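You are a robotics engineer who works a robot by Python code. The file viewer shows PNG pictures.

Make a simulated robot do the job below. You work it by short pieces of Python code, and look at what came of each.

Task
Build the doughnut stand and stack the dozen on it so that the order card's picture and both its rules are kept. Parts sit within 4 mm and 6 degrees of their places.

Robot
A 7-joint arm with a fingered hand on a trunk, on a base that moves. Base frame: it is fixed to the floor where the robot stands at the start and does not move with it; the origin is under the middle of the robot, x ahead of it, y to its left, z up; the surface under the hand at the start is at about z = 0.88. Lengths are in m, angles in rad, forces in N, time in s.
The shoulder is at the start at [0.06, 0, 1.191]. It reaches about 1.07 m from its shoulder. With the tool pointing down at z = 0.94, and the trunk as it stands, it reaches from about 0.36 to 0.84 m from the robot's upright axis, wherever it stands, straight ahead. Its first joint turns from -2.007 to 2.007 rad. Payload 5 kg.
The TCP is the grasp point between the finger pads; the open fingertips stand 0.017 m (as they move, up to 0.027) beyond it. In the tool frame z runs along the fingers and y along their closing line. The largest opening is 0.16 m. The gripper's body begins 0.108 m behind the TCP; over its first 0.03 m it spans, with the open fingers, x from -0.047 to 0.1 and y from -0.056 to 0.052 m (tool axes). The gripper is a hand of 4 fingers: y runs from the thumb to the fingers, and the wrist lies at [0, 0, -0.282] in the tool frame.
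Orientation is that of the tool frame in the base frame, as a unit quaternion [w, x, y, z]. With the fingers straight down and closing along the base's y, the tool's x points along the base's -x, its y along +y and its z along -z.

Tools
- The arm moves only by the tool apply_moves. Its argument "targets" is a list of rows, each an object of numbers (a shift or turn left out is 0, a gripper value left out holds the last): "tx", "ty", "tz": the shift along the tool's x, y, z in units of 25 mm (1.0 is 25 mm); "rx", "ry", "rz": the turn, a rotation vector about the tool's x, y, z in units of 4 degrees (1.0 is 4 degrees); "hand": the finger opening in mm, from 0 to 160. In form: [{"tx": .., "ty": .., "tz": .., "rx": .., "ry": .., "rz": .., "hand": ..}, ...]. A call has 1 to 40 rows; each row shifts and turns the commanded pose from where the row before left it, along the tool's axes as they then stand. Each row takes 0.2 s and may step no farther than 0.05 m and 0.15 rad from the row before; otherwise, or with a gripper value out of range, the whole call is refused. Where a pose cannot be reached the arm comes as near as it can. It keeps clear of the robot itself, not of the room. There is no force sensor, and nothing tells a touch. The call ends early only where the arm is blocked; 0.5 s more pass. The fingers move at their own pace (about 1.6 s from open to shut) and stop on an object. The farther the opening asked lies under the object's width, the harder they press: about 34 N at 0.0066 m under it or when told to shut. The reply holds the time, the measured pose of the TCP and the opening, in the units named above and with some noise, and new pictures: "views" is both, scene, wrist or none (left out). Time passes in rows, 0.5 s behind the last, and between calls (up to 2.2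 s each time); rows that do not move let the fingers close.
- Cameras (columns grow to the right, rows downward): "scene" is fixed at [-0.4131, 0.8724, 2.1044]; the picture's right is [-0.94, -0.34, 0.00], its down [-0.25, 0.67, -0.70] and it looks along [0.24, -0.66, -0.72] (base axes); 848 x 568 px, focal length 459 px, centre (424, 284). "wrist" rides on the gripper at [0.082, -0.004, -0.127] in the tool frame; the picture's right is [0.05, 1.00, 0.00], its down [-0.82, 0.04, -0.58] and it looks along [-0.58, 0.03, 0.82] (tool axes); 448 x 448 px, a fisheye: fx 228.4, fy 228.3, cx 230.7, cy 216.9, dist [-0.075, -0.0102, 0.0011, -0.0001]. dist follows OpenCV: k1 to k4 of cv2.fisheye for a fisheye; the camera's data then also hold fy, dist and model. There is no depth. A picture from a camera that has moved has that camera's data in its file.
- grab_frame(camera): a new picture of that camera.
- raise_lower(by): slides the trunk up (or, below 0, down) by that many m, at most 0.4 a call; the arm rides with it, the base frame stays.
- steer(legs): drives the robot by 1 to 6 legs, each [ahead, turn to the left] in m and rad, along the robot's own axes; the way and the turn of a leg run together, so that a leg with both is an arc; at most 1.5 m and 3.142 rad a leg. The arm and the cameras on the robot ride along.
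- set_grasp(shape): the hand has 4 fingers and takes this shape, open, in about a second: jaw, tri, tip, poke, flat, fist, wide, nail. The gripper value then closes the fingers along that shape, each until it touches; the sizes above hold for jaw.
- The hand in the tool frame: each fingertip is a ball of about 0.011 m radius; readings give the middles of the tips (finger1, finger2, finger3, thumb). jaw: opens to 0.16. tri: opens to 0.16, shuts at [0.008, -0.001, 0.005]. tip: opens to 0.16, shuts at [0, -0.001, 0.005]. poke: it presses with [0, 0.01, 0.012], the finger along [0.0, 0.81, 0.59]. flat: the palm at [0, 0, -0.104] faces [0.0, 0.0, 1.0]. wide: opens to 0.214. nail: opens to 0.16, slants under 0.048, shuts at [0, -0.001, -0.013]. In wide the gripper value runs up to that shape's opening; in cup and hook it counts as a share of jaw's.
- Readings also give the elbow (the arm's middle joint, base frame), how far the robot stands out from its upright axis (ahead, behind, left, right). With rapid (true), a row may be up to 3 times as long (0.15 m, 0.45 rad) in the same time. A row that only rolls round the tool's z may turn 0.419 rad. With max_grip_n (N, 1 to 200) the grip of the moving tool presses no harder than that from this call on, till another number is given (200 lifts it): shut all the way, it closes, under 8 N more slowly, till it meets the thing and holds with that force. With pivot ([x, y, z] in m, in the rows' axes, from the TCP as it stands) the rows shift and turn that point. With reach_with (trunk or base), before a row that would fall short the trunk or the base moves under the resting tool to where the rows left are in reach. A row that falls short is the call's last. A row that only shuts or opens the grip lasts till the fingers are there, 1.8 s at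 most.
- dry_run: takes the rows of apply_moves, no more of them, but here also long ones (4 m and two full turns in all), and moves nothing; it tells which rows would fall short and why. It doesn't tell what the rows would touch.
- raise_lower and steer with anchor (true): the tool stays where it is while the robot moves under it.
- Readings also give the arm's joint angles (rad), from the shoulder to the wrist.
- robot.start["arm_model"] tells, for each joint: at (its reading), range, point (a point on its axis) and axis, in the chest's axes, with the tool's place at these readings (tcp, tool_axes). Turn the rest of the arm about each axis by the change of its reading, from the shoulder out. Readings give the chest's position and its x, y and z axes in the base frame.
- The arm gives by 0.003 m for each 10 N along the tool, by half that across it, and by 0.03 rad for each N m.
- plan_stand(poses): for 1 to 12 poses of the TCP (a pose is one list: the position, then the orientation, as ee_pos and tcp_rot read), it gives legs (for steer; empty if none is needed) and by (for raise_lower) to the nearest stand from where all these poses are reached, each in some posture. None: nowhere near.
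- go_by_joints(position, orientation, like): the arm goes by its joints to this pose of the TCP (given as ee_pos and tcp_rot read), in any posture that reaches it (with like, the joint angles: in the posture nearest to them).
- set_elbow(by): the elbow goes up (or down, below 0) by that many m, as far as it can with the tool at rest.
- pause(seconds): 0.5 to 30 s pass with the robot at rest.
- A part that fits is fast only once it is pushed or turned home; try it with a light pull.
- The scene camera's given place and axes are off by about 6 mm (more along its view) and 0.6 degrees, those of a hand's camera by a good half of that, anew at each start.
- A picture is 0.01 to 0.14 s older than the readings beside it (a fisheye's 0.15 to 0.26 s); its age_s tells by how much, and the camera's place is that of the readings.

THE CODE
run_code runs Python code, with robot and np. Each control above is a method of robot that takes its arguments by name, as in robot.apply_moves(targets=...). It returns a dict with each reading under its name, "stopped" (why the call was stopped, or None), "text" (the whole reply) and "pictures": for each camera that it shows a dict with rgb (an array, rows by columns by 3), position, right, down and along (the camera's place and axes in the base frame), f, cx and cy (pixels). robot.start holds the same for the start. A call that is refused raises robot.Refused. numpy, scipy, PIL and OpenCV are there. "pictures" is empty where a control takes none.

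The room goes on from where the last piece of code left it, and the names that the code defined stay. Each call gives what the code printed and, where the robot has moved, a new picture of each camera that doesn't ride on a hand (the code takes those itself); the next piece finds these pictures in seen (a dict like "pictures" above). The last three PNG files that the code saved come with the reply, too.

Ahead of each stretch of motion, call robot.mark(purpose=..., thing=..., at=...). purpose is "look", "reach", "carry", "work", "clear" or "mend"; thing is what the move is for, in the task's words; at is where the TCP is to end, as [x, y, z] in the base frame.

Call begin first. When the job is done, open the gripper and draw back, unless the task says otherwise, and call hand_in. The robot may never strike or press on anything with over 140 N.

Request:
begin()

```text
The code runs in /workdir/runs/start0.
time_s: 0.0
ee_pos: [0.5085, -0.2021, 1.2118]
tcp_rot: [0.0, -0.001, 1.0, 0.0]
grip_width: 0.1601
shape: jaw
fingertips: [[0.0304, 0.0905, 0.0073], [-0.0001, 0.09, 0.0068], [-0.0299, 0.0902, 0.0071], [-0.0004, -0.0917, 0.0043]]
joint angles: [0.597, 0.171, 0.195, 1.688, -0.482, 1.531, -2.412]
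elbow: [0.1523, -0.0503, 1.5656]
trunk travel left (down, up): [-0.8, 0.19]
robot x, y, heading: [0.0004, 0.0022, -0.006]
stands out: [0.576, 0.302, 0.345, 0.345]
chest position: [-0.0021, -0.0001, 1.1914]
chest axes: [[1.0, 0.0, 0.0], [0.0, 1.0, 0.0], [0.0, 0.0, 1.0]]
at 0 s; pictures: scene
```

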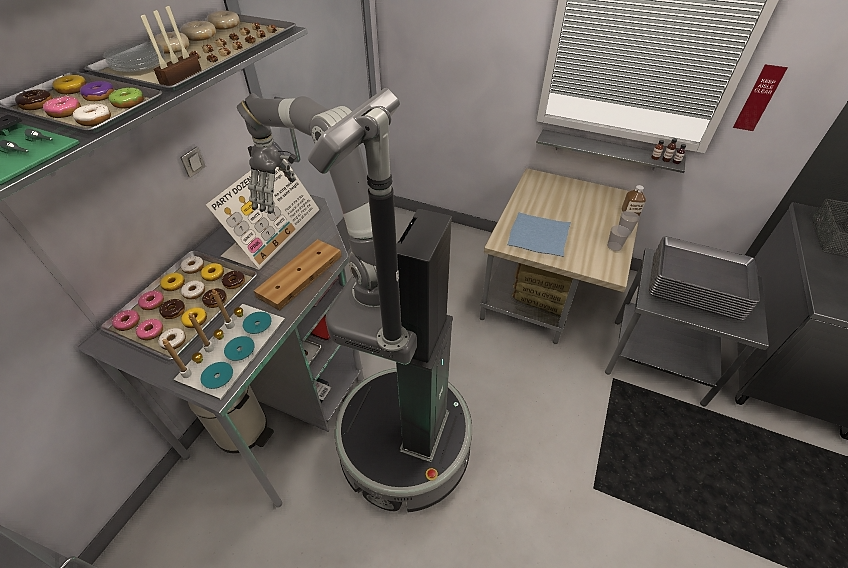

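```python
from PIL import Image
import cv2
print(robot.start.keys())
print(robot.start['arm_model'])
s=robot.start['pictures']['scene']
print({k:v for k,v in s.items() if k!='rgb'})
im=Image.fromarray(s['rgb']).crop((80,150,380,430)).resize((1200,1120),Image.LANCZOS); im.save('a.png')
w=robot.grab_frame(camera='wrist')
print(w['text'])
w=w['pictures']['wrist']
print({k:v for k,v in w.items() if k!='rgb'})
Image.fromarray(w['rgb']).resize((1120,1120),Image.LANCZOS).save('b.png')
```

```text
dict_keys(['stopped', 'text', 'time_s', 'ee_pos', 'tcp_rot', 'grip_width', 'shape', 'fingertips', 'joint angles', 'elbow', 'trunk travel left (down, up)', 'robot x, y, heading', 'stands out', 'chest position', 'chest axes', 'pictures', 'arm_model'])
{'at': [0.59655, 0.17122, 0.19635, 1.68738, -0.48223, 1.52996, -2.4117], 'range': [[-1.95477, 1.95477], [-0.31416, 2.70526], [-2.56563, 2.56563], [0.03491, 2.56563], [-2.86234, 2.86234], [-2.86234, 2.86234], [-3.00197, 3.00197]], 'point': [[0.06, 0.0, -0.0999], [0.06, 0.0, 0.0001], [0.0763, -0.0111, 0.1144], [0.1504, -0.0521, 0.3747], [0.2717, -0.1039, 0.3773], [0.5086, -0.2023, 0.3023], [0.5086, -0.2023, 0.2323]], 'axis': [[0.0, 0.0, -1.0], [0.5618, 0.8273, 0.0], [0.1409, -0.0957, 0.9854], [0.3921, 0.9193, 0.0332], [0.8865, -0.3679, -0.2806], [0.6455, 0.5773, -0.5001], [0.0001, 0.0, -1.0]], 'slides': [False, False, False, False, False, False, False], 'tcp': [0.5087, -0.2023, 0.0206], 'tool_axes': [[-1.0, 0.0001, -0.0001], [0.0001, 1.0, 0.0], [0.0001, 0.0, -1.0]]}
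{'position': array([-0.4131,  0.8724,  2.1044]), 'right': array([-0.9393, -0.3431,  0.    ]), 'down': array([-0.2456,  0.6724, -0.6982]), 'along': array([ 0.2396, -0.6559, -0.7159]), 'f': 458.7, 'cx': 424.0, 'cy': 284.0, 'age_s': 0.097}
taken
{'position': array([ 0.4272, -0.2062,  1.3389]), 'right': array([-5.130e-02,  9.987e-01,  2.000e-04]), 'down': array([0.8155, 0.0418, 0.5773]), 'along': array([ 0.5765,  0.0297, -0.8166]), 'f': 228.4, 'cx': 230.7, 'cy': 216.9, 'fy': 228.3, 'dist': array([-0.075 , -0.0102,  0.0011, -0.0001]), 'model': 'fisheye', 'age_s': 0.238}
at 0 s; pictures: a.png, b.png
```

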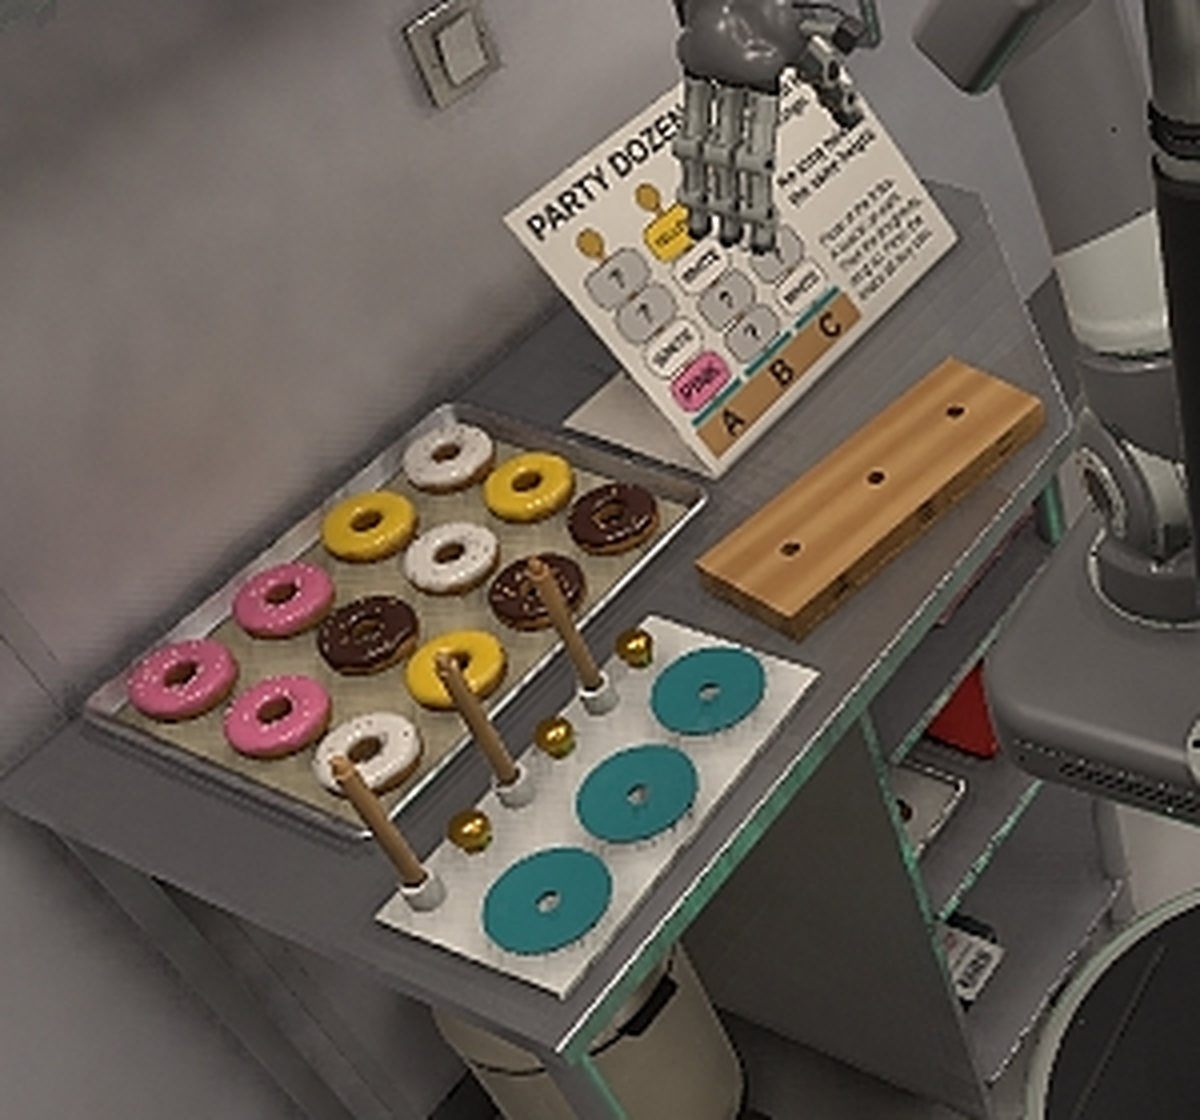

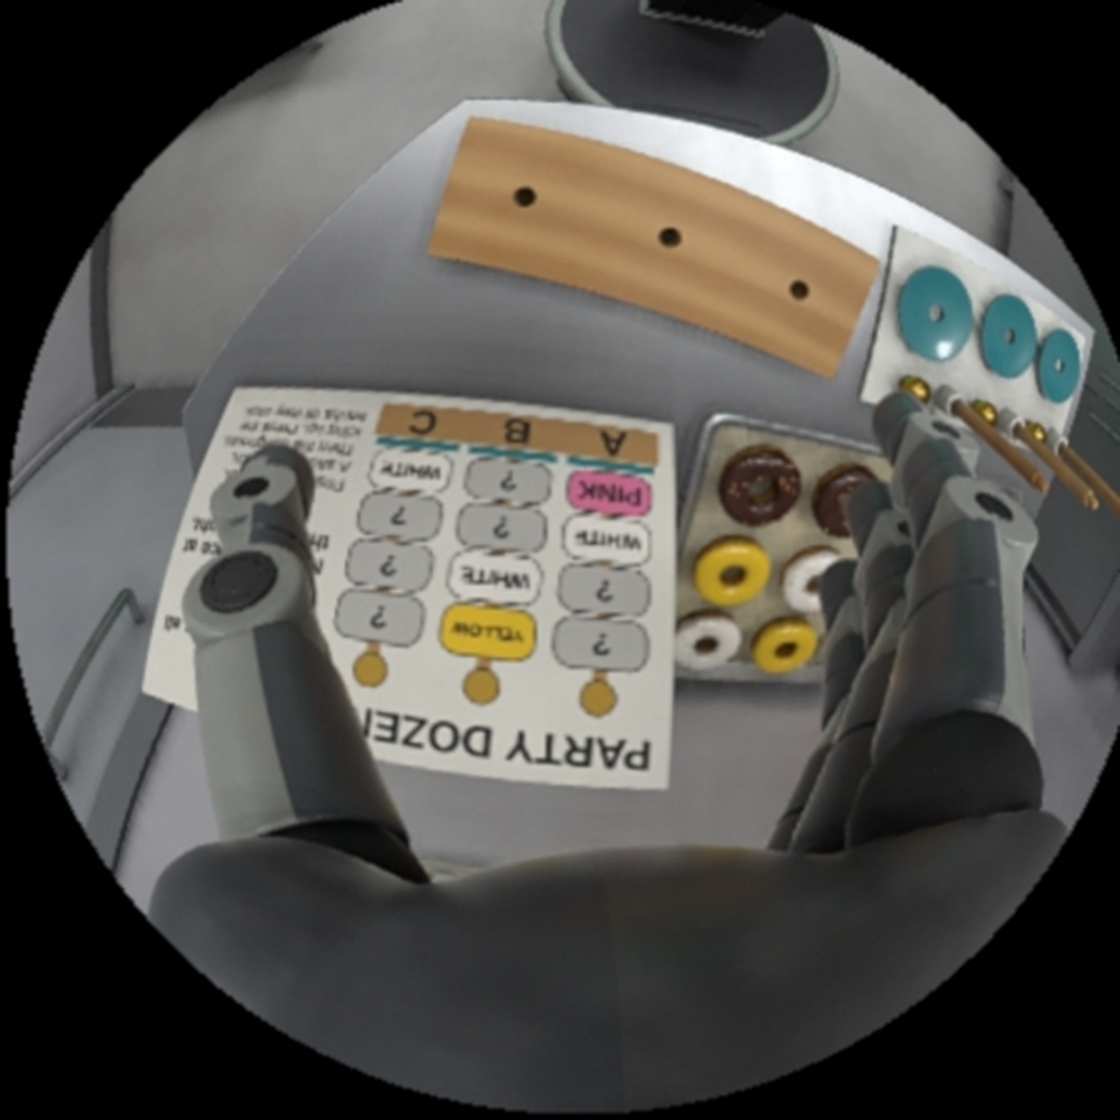

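```python
from scipy.spatial.transform import Rotation as Rot
from scipy.optimize import least_squares
def grab(cam,n=4):
    ps=[robot.grab_frame(camera=cam)['pictures'][cam] for i in range(n)]
    p=dict(ps[-1]); p['rgb']=np.mean([q['rgb'].astype(float) for q in ps],0).astype(np.uint8)
    for k in ['position','right','down','along']: p[k]=np.mean([q[k] for q in ps],0)
    return p
def camR(c):
    M=np.stack([c['right'],c['down'],c['along']],1); u,s,vt=np.linalg.svd(M); return u@vt
def proj(c,P):
    P=np.asarray(P,float); q=(P-c['position'])@camR(c)
    if c.get('model')=='fisheye':
        r=np.hypot(q[...,0],q[...,1]); th=np.arctan2(r,q[...,2]); k=c['dist']
        td=th*(1+k[0]*th**2+k[1]*th**4+k[2]*th**6+k[3]*th**8); s=td/np.maximum(r,1e-12)
        return np.stack([c['cx']+c['f']*q[...,0]*s,c['cy']+c['fy']*q[...,1]*s],-1)
    return np.stack([c['cx']+c['f']*q[...,0]/q[...,2],c['cy']+c['f']*q[...,1]/q[...,2]],-1)
def ray(c,uv):
    uv=np.asarray(uv,float)
    x=(uv[...,0]-c['cx'])/c['f']; y=(uv[...,1]-c['cy'])/c.get('fy',c['f'])
    if c.get('model')=='fisheye':
        td=np.hypot(x,y); th=td.copy(); k=c['dist']
        for i in range(20):
            f=th*(1+k[0]*th**2+k[1]*th**4+k[2]*th**6+k[3]*th**8)-td
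            d=1+3*k[0]*th**2+5*k[1]*th**4+7*k[2]*th**6+9*k[3]*th**8; th=th-f/d
        s=np.sin(th)/np.maximum(td,1e-12); q=np.stack([x*s,y*s,np.cos(th)],-1)
    else:
        q=np.stack([x,y,np.ones_like(x)],-1); q/=np.linalg.norm(q,axis=-1,keepdims=True)
    return q@camR(c).T
def onz(c,uv,z):
    d=ray(c,uv); t=(z-c['position'][2])/d[...,2]; return c['position']+d*t[...,None]
def tri(obs):
    A=np.zeros((3,3));b=np.zeros(3)
    for c,uv in obs:
        d=ray(c,uv); M=np.eye(3)-np.outer(d,d); A+=M; b+=M@c['position']
    P=np.linalg.solve(A,b); return P,[np.round(proj(c,P)-uv,2) for c,uv in obs]
def topview(c,z,x0,x1,y0,y1,res=0.001,grid=0.05,name=None):
    # picture up = +x, left=+y
    xs=np.arange(x1,x0,-res); ys=np.arange(y1,y0,-res)
    X,Y=np.meshgrid(xs,ys,indexing='ij'); uv=proj(c,np.stack([X,Y,np.full_like(X,z)],-1)).astype(np.float32)
    im=cv2.remap(c['rgb'],uv[...,0],uv[...,1],cv2.INTER_CUBIC)
    if grid:
        for x in np.arange(np.ceil(x0/grid)*grid,x1,grid):
            r=int(round((x1-x)/res)); cv2.line(im,(0,r),(12,r),(255,0,0),1); cv2.putText(im,'%.2f'%x,(14,r+4),0,0.4,(255,0,0),1)
            for y in np.arange(np.ceil(y0/grid)*grid,y1,grid):
                cv2.drawMarker(im,(int(round((y1-y)/res)),r),(255,0,0),cv2.MARKER_CROSS,5,1)
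        for y in np.arange(np.ceil(y0/grid)*grid,y1,grid):
            cc=int(round((y1-y)/res)); cv2.putText(im,'%.2f'%y,(cc-15,12),0,0.4,(255,0,0),1)
    if name: Image.fromarray(im).save(name)
    return im
def crop(c,u0,v0,u1,v1,s=6,name=None,pts=None,tick=10):
    im=c['rgb'] if isinstance(c,dict) else c
    U,V=np.meshgrid(u0+np.arange((u1-u0)*s)/s,v0+np.arange((v1-v0)*s)/s)
    o=cv2.remap(im,U.astype(np.float32),V.astype(np.float32),cv2.INTER_CUBIC)
    if tick:
        for u in range(int(np.ceil(u0/tick)*tick),u1,tick):
            cv2.line(o,(int((u-u0)*s),0),(int((u-u0)*s),8),(255,0,0),1); cv2.putText(o,str(u),(int((u-u0)*s)-12,20),0,0.38,(255,0,0),1)
        for v in range(int(np.ceil(v0/tick)*tick),v1,tick):
            cv2.line(o,(0,int((v-v0)*s)),(8,int((v-v0)*s)),(255,0,0),1); cv2.putText(o,str(v),(10,int((v-v0)*s)+4),0,0.38,(255,0,0),1)
    if pts is not None:
        for p in np.reshape(pts,(-1,2)): cv2.circle(o,(int(round((p[0]-u0)*s)),int(round((p[1]-v0)*s))),1,(0,255,0),-1)
    if name: Image.fromarray(o).save(name)
    return o
S0=grab('scene',8); W0=grab('wrist',8)
topview(S0,0.88,0.25,0.95,-0.5,0.7,name='a.png')
topview(W0,0.88,0.25,0.95,-0.5,0.7,name='b.png')
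for a,b in [((80+955/4,150+411/4),(524/2.5,196/2.5)),((80+877/4,150+477/4),(669.5/2.5,237/2.5)),((80+791/4,150+549/4),(799/2.5,290/2.5)),((80+709/4,150+690/4),(936/2.5,314/2.5)),((80+637/4,150+793/4),(1008/2.5,336/2.5)),((80+547/4,150+901/4),(1059/2.5,365/2.5))]:
    print(tri([(S0,np.array(a)-.5),(W0,np.array(b)-.5)]))
crop(S0,90,240,350,410,5,'c.png')
```

```text
(array([ 0.4264749 , -0.24197344,  0.91477707]), [array([ 1.27, -0.37]), array([1.73, 1.86])])
(array([ 0.45192906, -0.1355577 ,  0.91178122]), [array([ 0.94, -0.06]), array([0.93, 1.5 ])])
(array([ 0.47775047, -0.02725139,  0.91009405]), [array([0.69, 0.06]), array([0.47, 1.07])])
(array([0.46534087, 0.12859037, 0.89318247]), [array([0.25, 0.04]), array([0.12, 0.33])])
(array([0.45783114, 0.24056059, 0.89272122]), [array([0.2 , 0.04]), array([0.07, 0.23])])
(array([0.46116984, 0.3513721 , 0.89334217]), [array([-0.05, -0.01]), array([-0.01, -0.04])])
at 0 s; pictures: a.png, b.png, c.png
```

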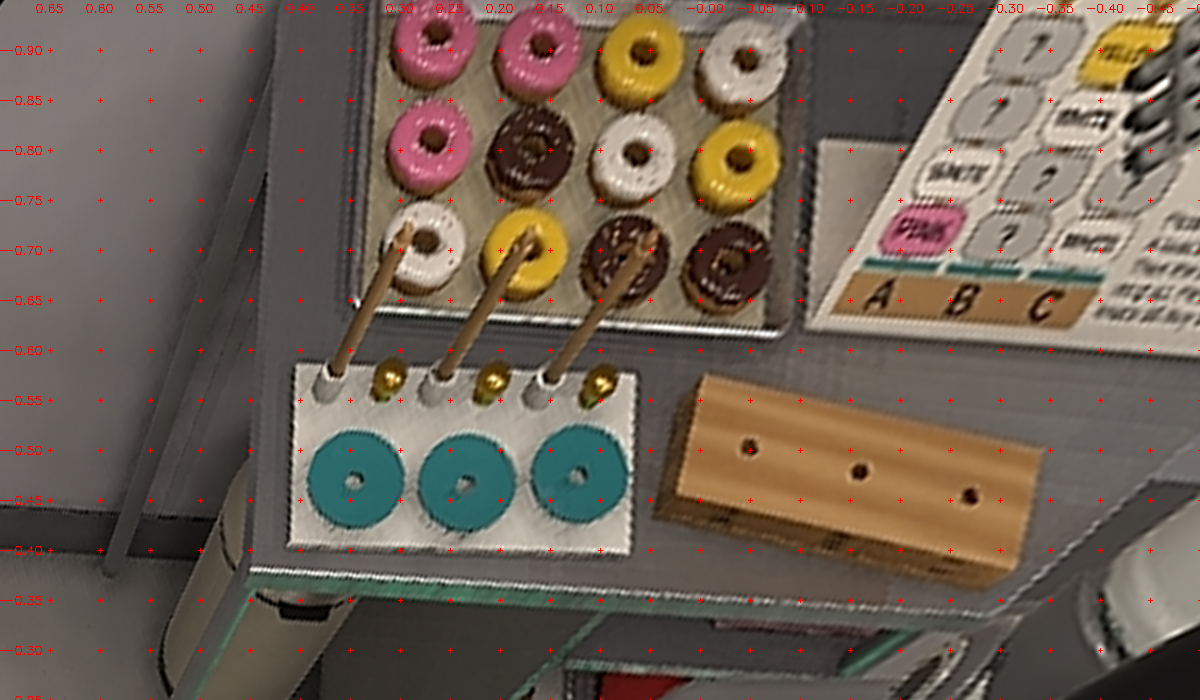

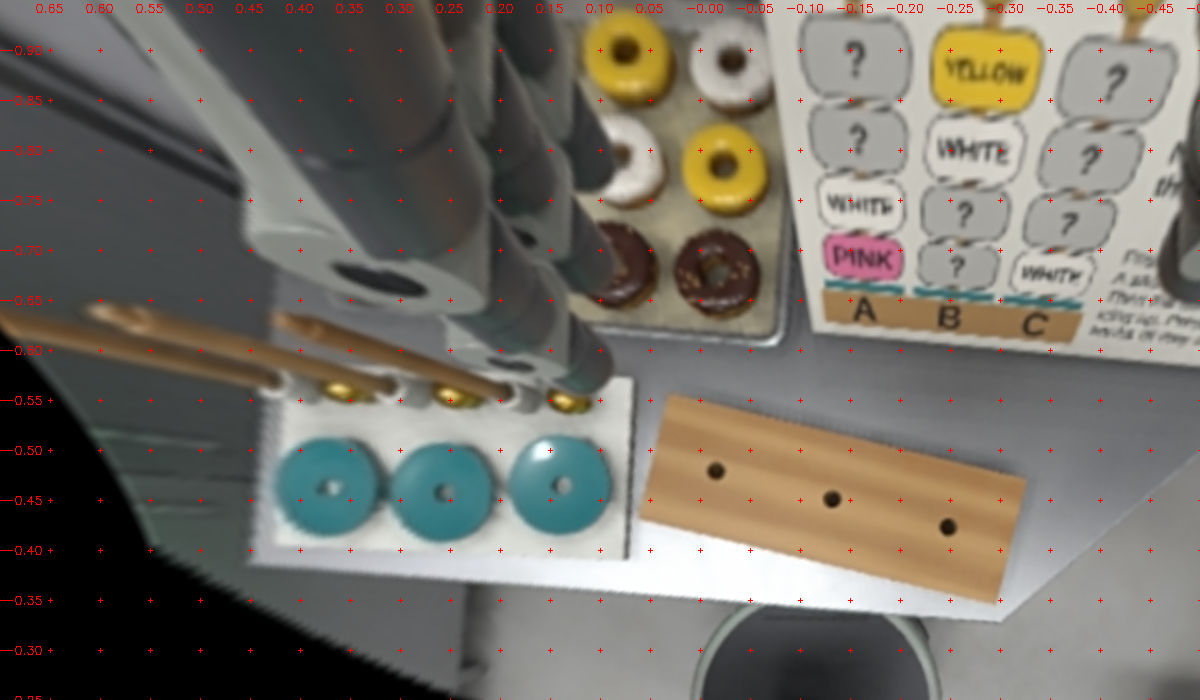

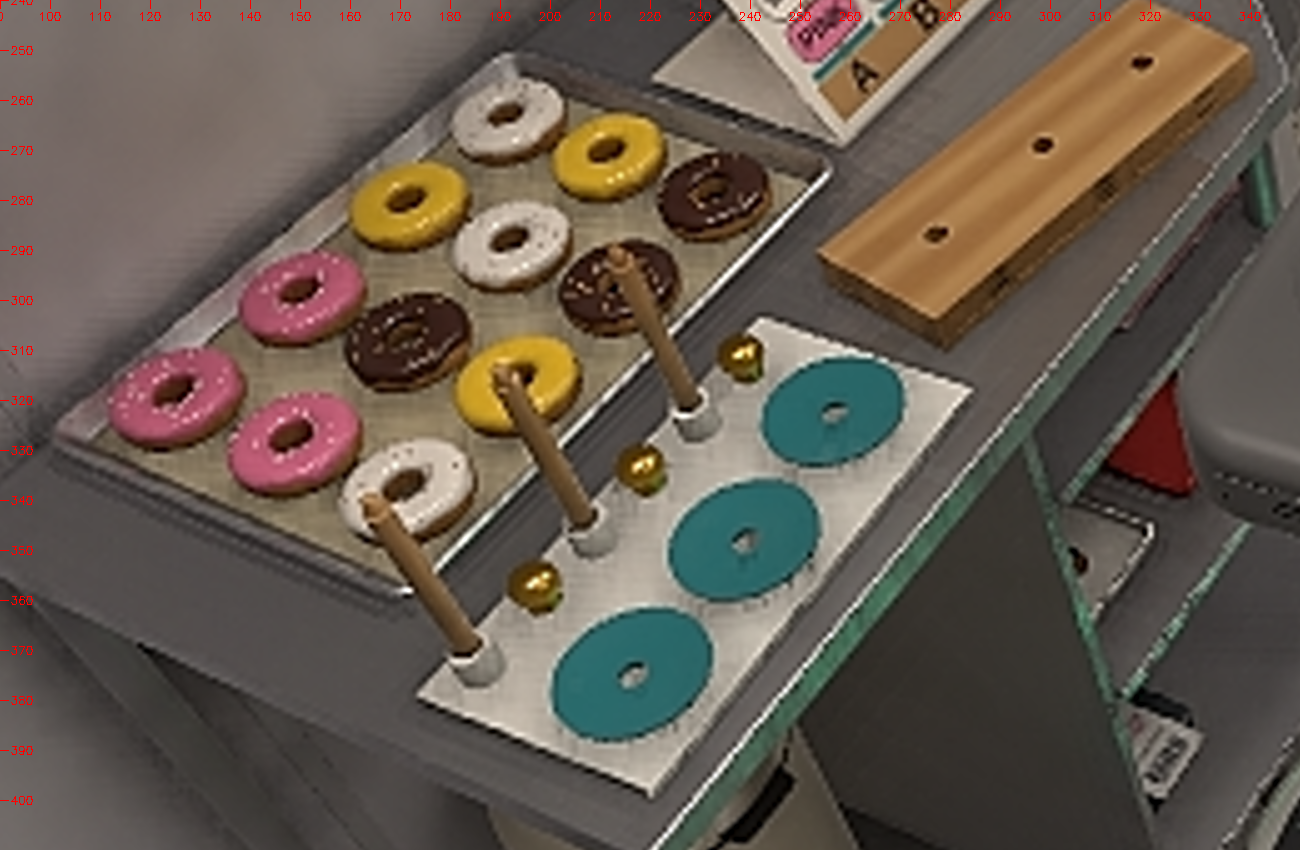

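```python
cs=[]
for a,b in [((718,475),(674,423)),((503,217),(667,787)),((957,240),(237,388))]:
    P,e=tri([(S0,np.array([80+a[0]/4,150+a[1]/4])-.5),(W0,np.array(b)/2.5-.5)]); print(P,e); cs.append(P)
BL,TL,BR=cs
def cardview(c,name=None,W=1000,H=700):
    a,b=np.meshgrid(np.linspace(-.05,1.05,W),np.linspace(1.05,-.05,H))
    P=BL+a[...,None]*(BR-BL)+b[...,None]*(TL-BL)
    uv=proj(c,P).astype(np.float32); im=cv2.remap(c['rgb'],uv[...,0],uv[...,1],cv2.INTER_LANCZOS4)
    if name: Image.fromarray(im).save(name)
    return im
cardview(S0,'a.png');cardview(W0,'b.png')
crop(W0,340,80,448,210,9,'c.png')
```

```text
[ 0.62005472 -0.11057242  0.88021019] [array([0.78, 0.2 ]), array([0.41, 1.25])]
[ 0.78070185 -0.12416329  1.13472485] [array([-0.08, -0.12]), array([ 0.05, -0.24])]
[ 0.58228386 -0.51987979  0.88935859] [array([ 1.49, -0.9 ]), array([2.4 , 1.27])]
at 0 s; pictures: a.png, b.png, c.png
```

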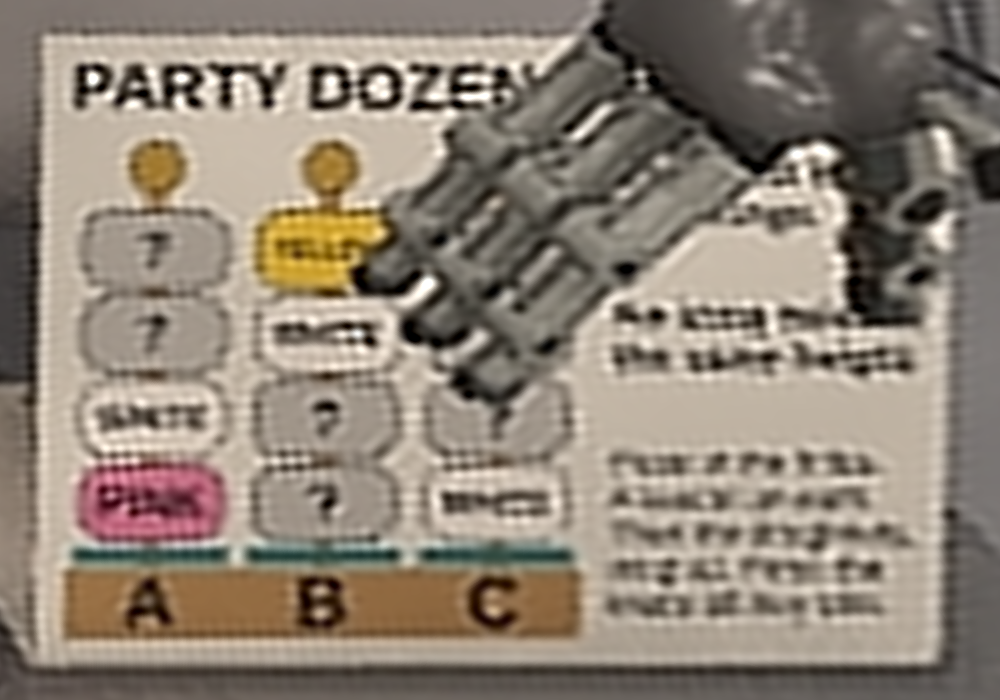

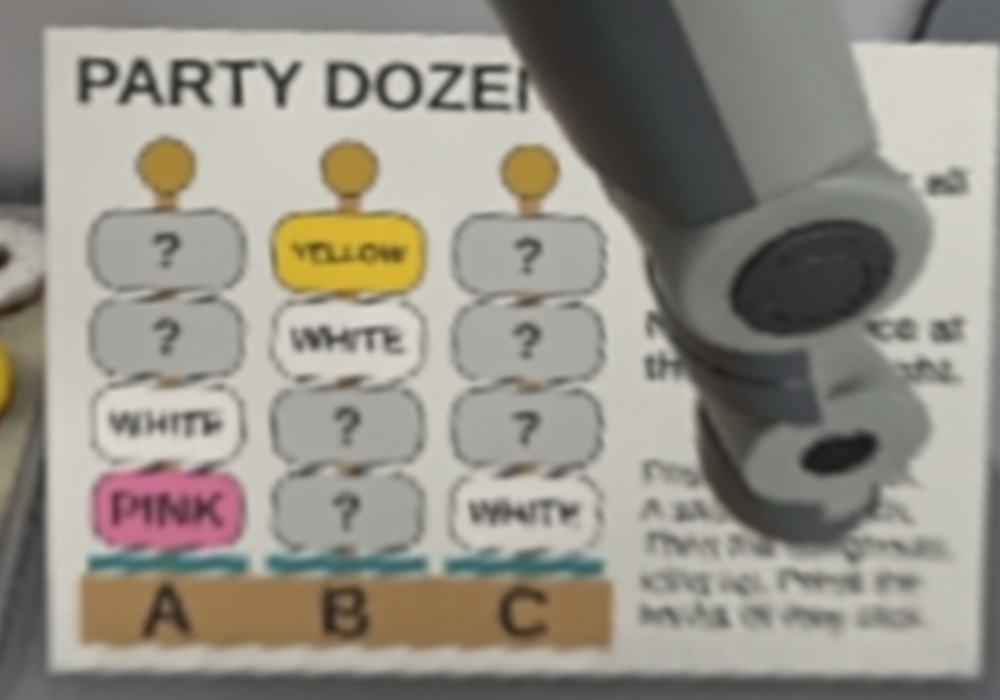

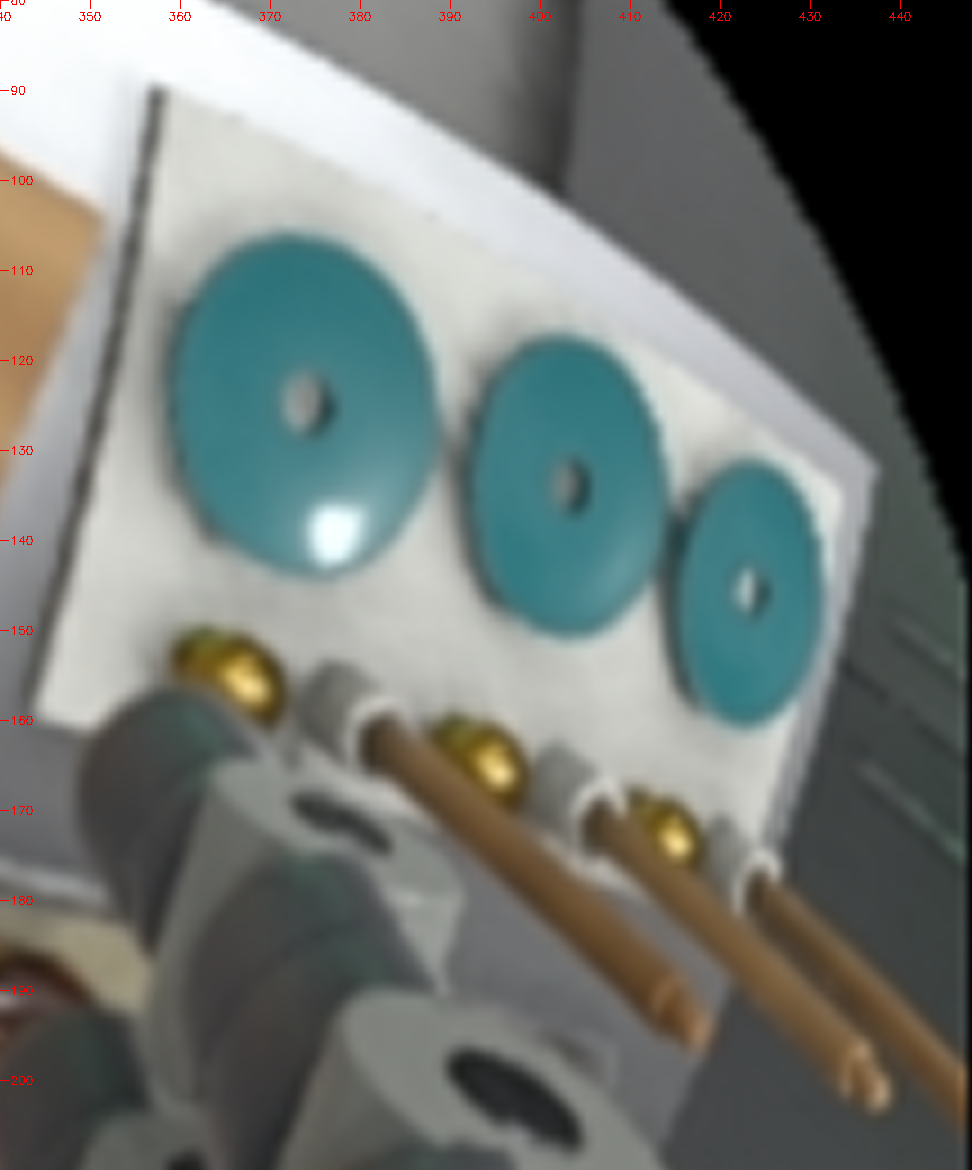

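```python
for nm,a,b in [('top1',(213.2,290.2),(417.3,194.3)),('top2',(190.3,314.2),(437,201.3)),('cup1',(228,320.8),(382.5,162.5)),('cup2',(207,345),(407,171)),('cup3',(184.7,369.8),(424.3,178.5)),('k1',(238.3,311),(366.3,155.5)),('k2',(218,333.2),(394,165.5)),('k3',(197.2,356.8),(414.5,173))]:
    print(nm,tri([(S0,np.array(a)),(W0,np.array(b))]))
ps=[robot.grab_frame(camera='wrist') for i in range(6)]
print(ps[0].keys())
for p in ps: print(p['pictures']['wrist']['position'],p['pictures']['wrist']['along'],p['pictures']['wrist']['right'])
crop(S0,160,280,290,405,9,'a.png')
crop(S0,245,230,350,320,11,'b.png')
crop(W0,165,35,360,160,7,'c.png')
```

```text
top1 (array([0.54852045, 0.16893002, 1.06146576]), [array([-0.28, -0.14]), array([-0.07, -0.45])])
top2 (array([0.55244825, 0.27336503, 1.06052947]), [array([-0.89, -0.46]), array([-0.15, -1.2 ])])
cup1 (array([0.5479146 , 0.16867577, 0.91135766]), [array([-0.21, -0.06]), array([-0.07, -0.27])])
cup2 (array([0.55026757, 0.27632066, 0.91156733]), [array([-0.71, -0.24]), array([-0.17, -0.81])])
cup3 (array([0.55371773, 0.37823545, 0.91300899]), [array([-1.21, -0.44]), array([-0.22, -1.21])])
k1 (array([0.54435966, 0.11599098, 0.90504163]), [array([0.43, 0.12]), array([0.17, 0.6 ])])
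k2 (array([0.54970808, 0.22104386, 0.90558257]), [array([-0.01, -0.  ]), array([-0.  , -0.01])])
k3 (array([0.55136484, 0.32282009, 0.90719551]), [array([-0.36, -0.12]), array([-0.08, -0.38])])
dict_keys(['stopped', 'text', 'taken', 'pictures'])
[ 0.4272 -0.2062  1.3389] [ 0.5765  0.0297 -0.8166] [-5.130e-02  9.987e-01  2.000e-04]
[ 0.4272 -0.2062  1.3389] [ 0.5765  0.0297 -0.8166] [-5.130e-02  9.987e-01  2.000e-04]
[ 0.4272 -0.2062  1.3389] [ 0.5765  0.0297 -0.8166] [-5.130e-02  9.987e-01  2.000e-04]
[ 0.4272 -0.2062  1.3389] [ 0.5765  0.0297 -0.8166] [-5.130e-02  9.987e-01  2.000e-04]
[ 0.4272 -0.2062  1.3389] [ 0.5765  0.0297 -0.8166] [-5.130e-02  9.987e-01  2.000e-04]
[ 0.4272 -0.2062  1.3389] [ 0.5765  0.0297 -0.8166] [-5.130e-02  9.987e-01  2.000e-04]
at 0 s; pictures: a.png, b.png, c.png
```

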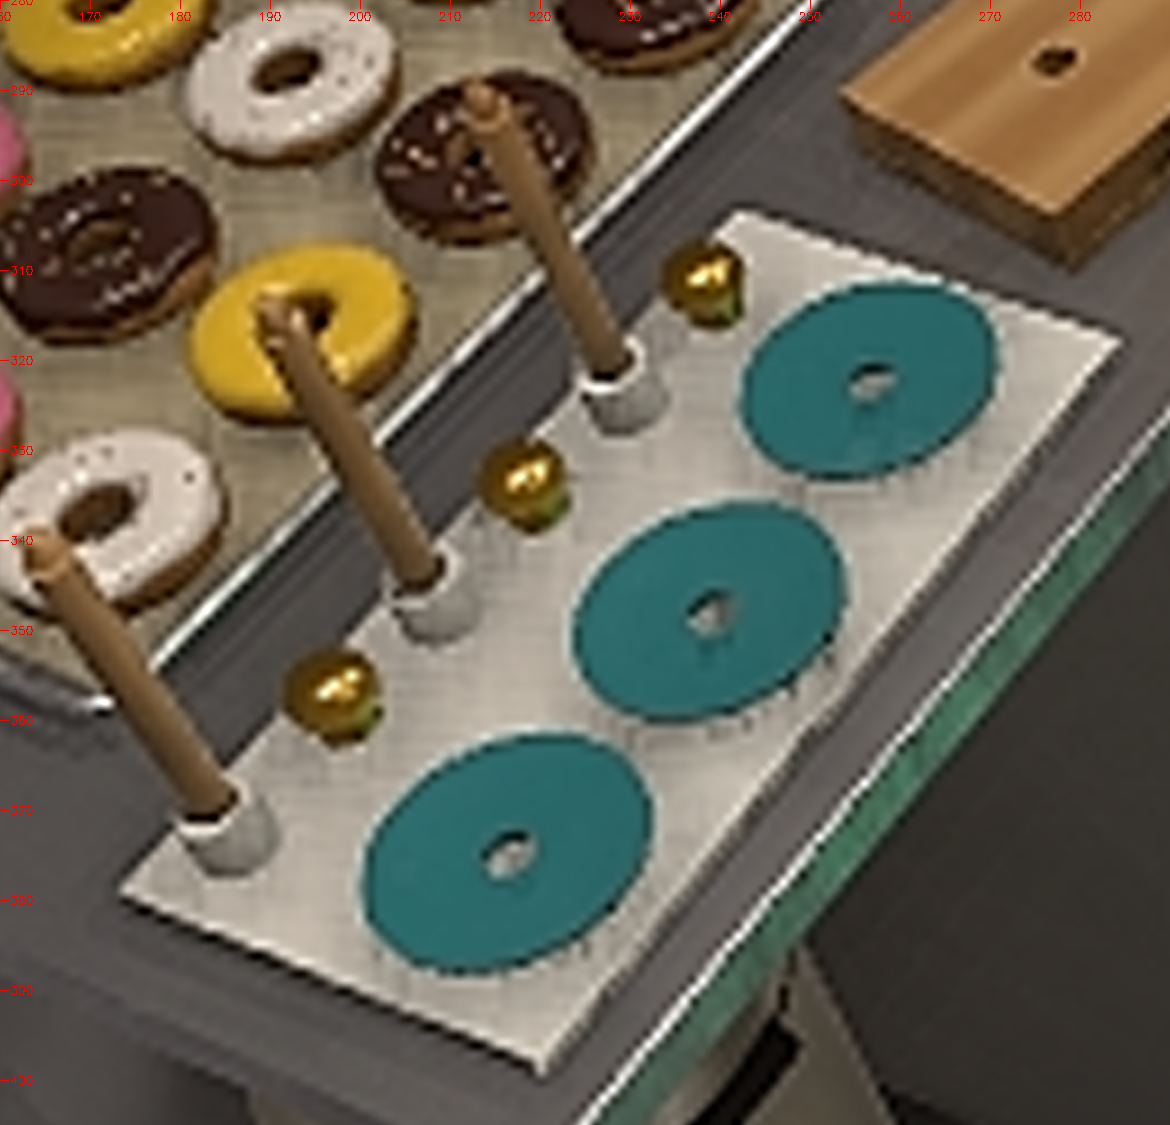

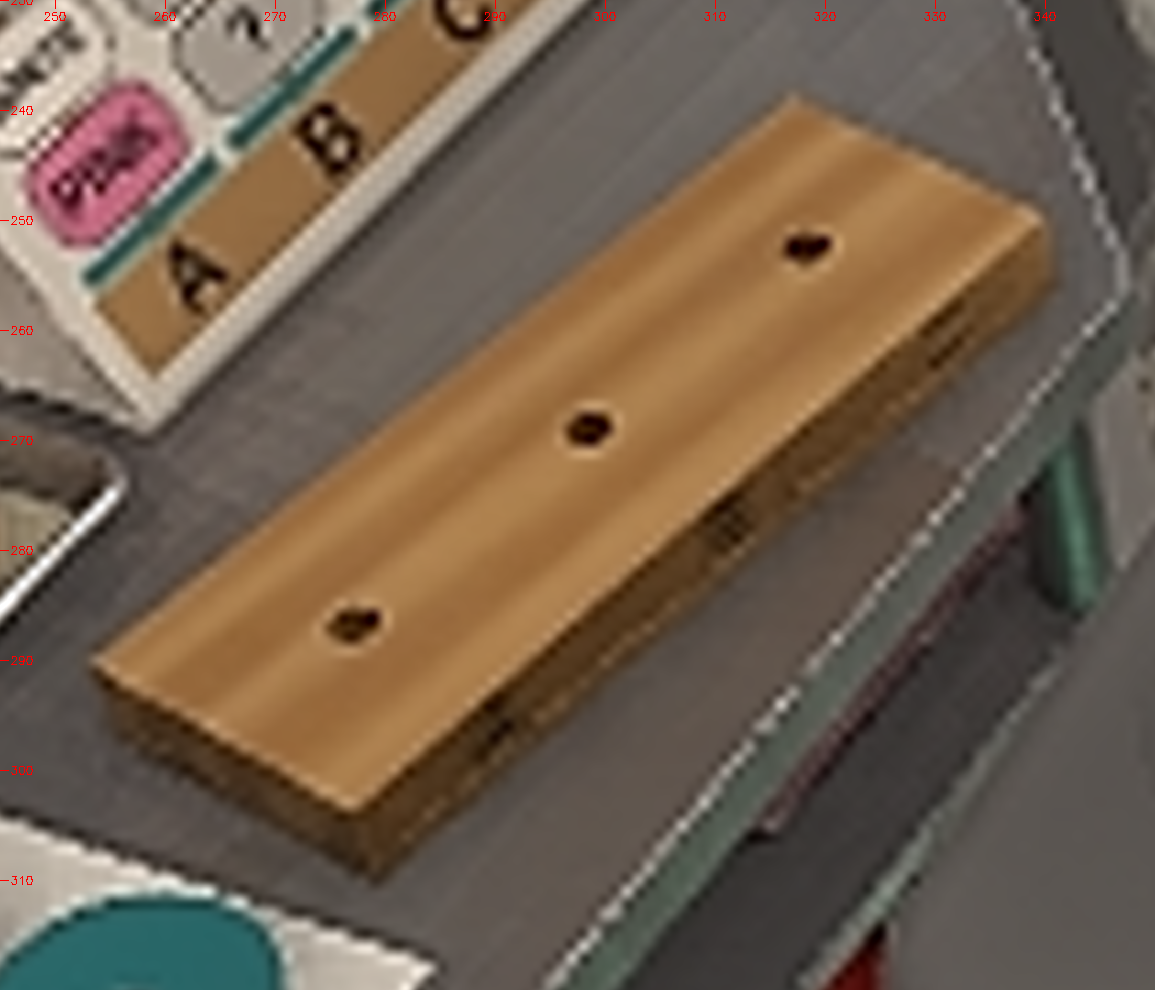

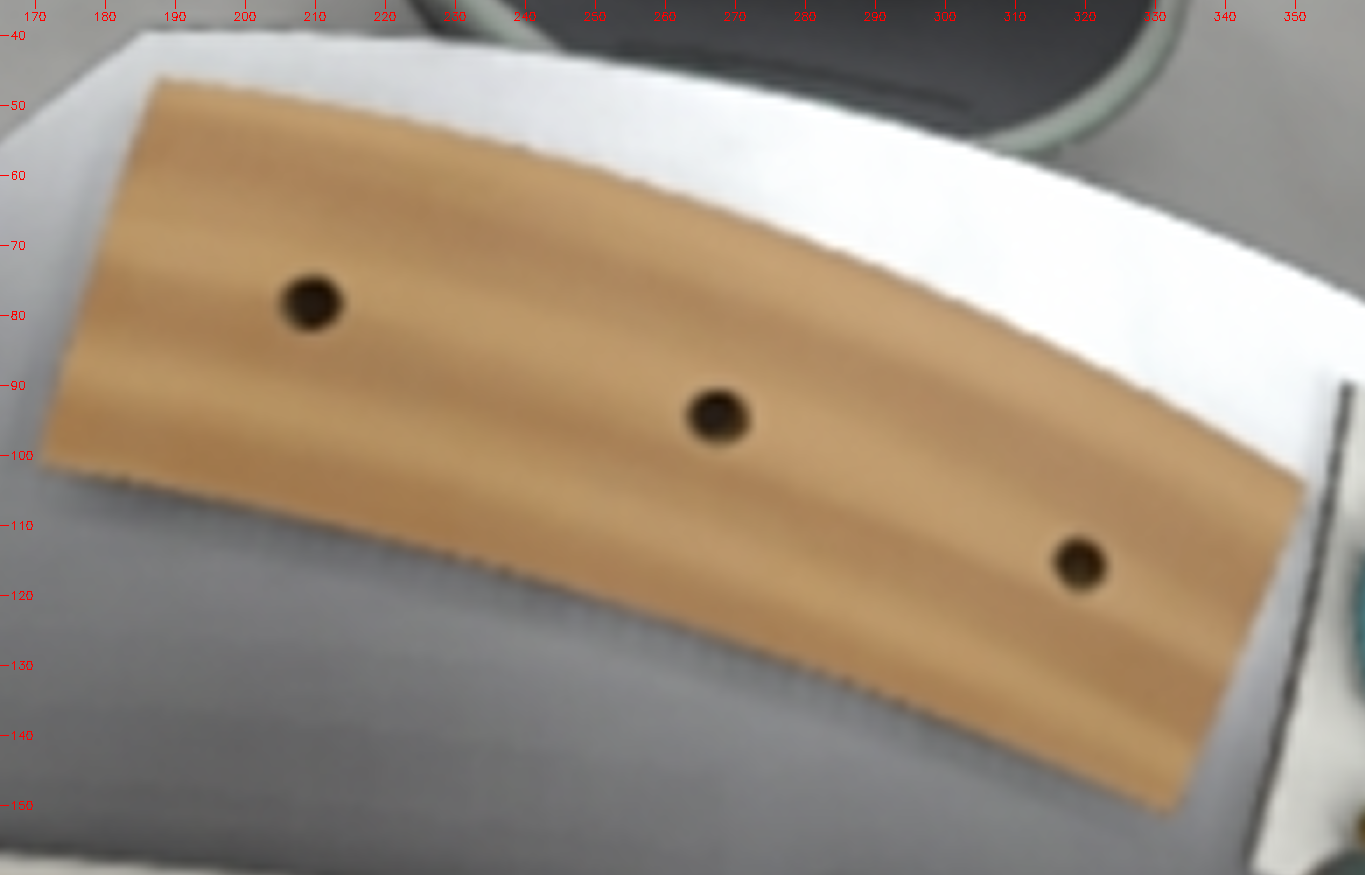

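```python
np.set_printoptions(precision=4,suppress=True,linewidth=150)
dn={'W_far':(191.6,262.3),'Y_mid':(211.3,269.7),'C_near':(232.7,277.6),'Y_far':(171.2,279.3),'W_mid':(192,287.5),'C_near2':(213.5,296),'P_far':(150,297.3),'C_mid':(171,306.5),'Y_near':(193.5,315),'P_far2':(124.7,317.8),'P_mid':(148,326.4),'W_near':(170.7,336.3)}
for k,v in dn.items(): print(k,onz(S0,v,0.906),np.hypot(*onz(S0,v,0.906)[:2]))
for a,b in [((191.6,262.3),(706/2.5-.5,645/2.5-.5)),((211.3,269.7),(732/2.5-.5,574/2.5-.5)),((171.2,279.3),(785/2.5-.5,648/2.5-.5))]: print(tri([(S0,np.array(a)),(W0,np.array(b))]))
print('wall floor',onz(S0,(186,455),0),onz(S0,(85,565),0))
print('legs',onz(S0,(278,504),0),onz(S0,(185,456),0),'cabinet',onz(S0,(327,428),0),onz(S0,(362,375),0),'bin',onz(S0,(240,452),0),onz(S0,(270,435),0))
for z in [1.5,1.6,1.7]: print(z,onz(S0,(305,30),z),onz(S0,(0,190),z),onz(S0,(268,17),z),onz(S0,(0,92),z))
crop(S0,160,280,500,530,4,'a.png',tick=20)
crop(S0,0,0,460,300,3,'b.png',tick=20)
topview(S0,0.906,0.6,1.0,-0.12,0.4,res=0.0005,name='c.png')
```

```text
W_far [ 0.863  -0.0294  0.906 ] 0.8634744690073544
Y_mid [ 0.7658 -0.0215  0.906 ] 0.766073326317616
C_near [ 0.6641 -0.0138  0.906 ] 0.6642861839481259
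Y_far [0.8716 0.0715 0.906 ] 0.874552053731466
W_mid [0.7713 0.0795 0.906 ] 0.7753993442924897
C_near2 [0.6711 0.0875 0.906 ] 0.676825658678609
P_far [0.8788 0.1701 0.906 ] 0.8950948461880031
C_mid [0.7781 0.1796 0.906 ] 0.7985632243034482
Y_near [0.6784 0.1845 0.906 ] 0.7030344080405685
P_far2 [0.89   0.2751 0.906 ] 0.9315738840434115
P_mid [0.7878 0.2777 0.906 ] 0.8353448028473668
W_near [0.6871 0.2853 0.906 ] 0.7439306445483685
(array([ 0.8746, -0.0378,  0.8947]), [array([0.06, 0.05]), array([0. , 0.1])])
(array([ 0.7742, -0.0295,  0.8941]), [array([0.56, 0.33]), array([0.09, 0.89])])
(array([0.8822, 0.0643, 0.8945]), [array([0.28, 0.21]), array([0. , 0.4])])
wall floor [0.9566 0.3827 0.    ] [1.0283 0.8901 0.    ]
legs [0.4296 0.4235 0.    ] [0.9578 0.3882 0.    ] cabinet [0.3996 0.0347 0.    ] [ 0.3697 -0.3002  0.    ] bin [0.727  0.2834 0.    ] [0.6418 0.1619 0.    ]
1.5 [ 0.7238 -0.8518  1.5   ] [0.809  0.3696 1.5   ] [ 0.9581 -0.9452  1.5   ] [ 1.3143 -0.0125  1.5   ]
1.6 [ 0.5357 -0.5665  1.6   ] [0.6068 0.4528 1.6   ] [ 0.7312 -0.6445  1.6   ] [1.0285 0.1339 1.6   ]
1.7 [ 0.3476 -0.2812  1.7   ] [0.4046 0.536  1.7   ] [ 0.5043 -0.3438  1.7   ] [0.7427 0.2803 1.7   ]
at 0 s; pictures: a.png, b.png, c.png
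```

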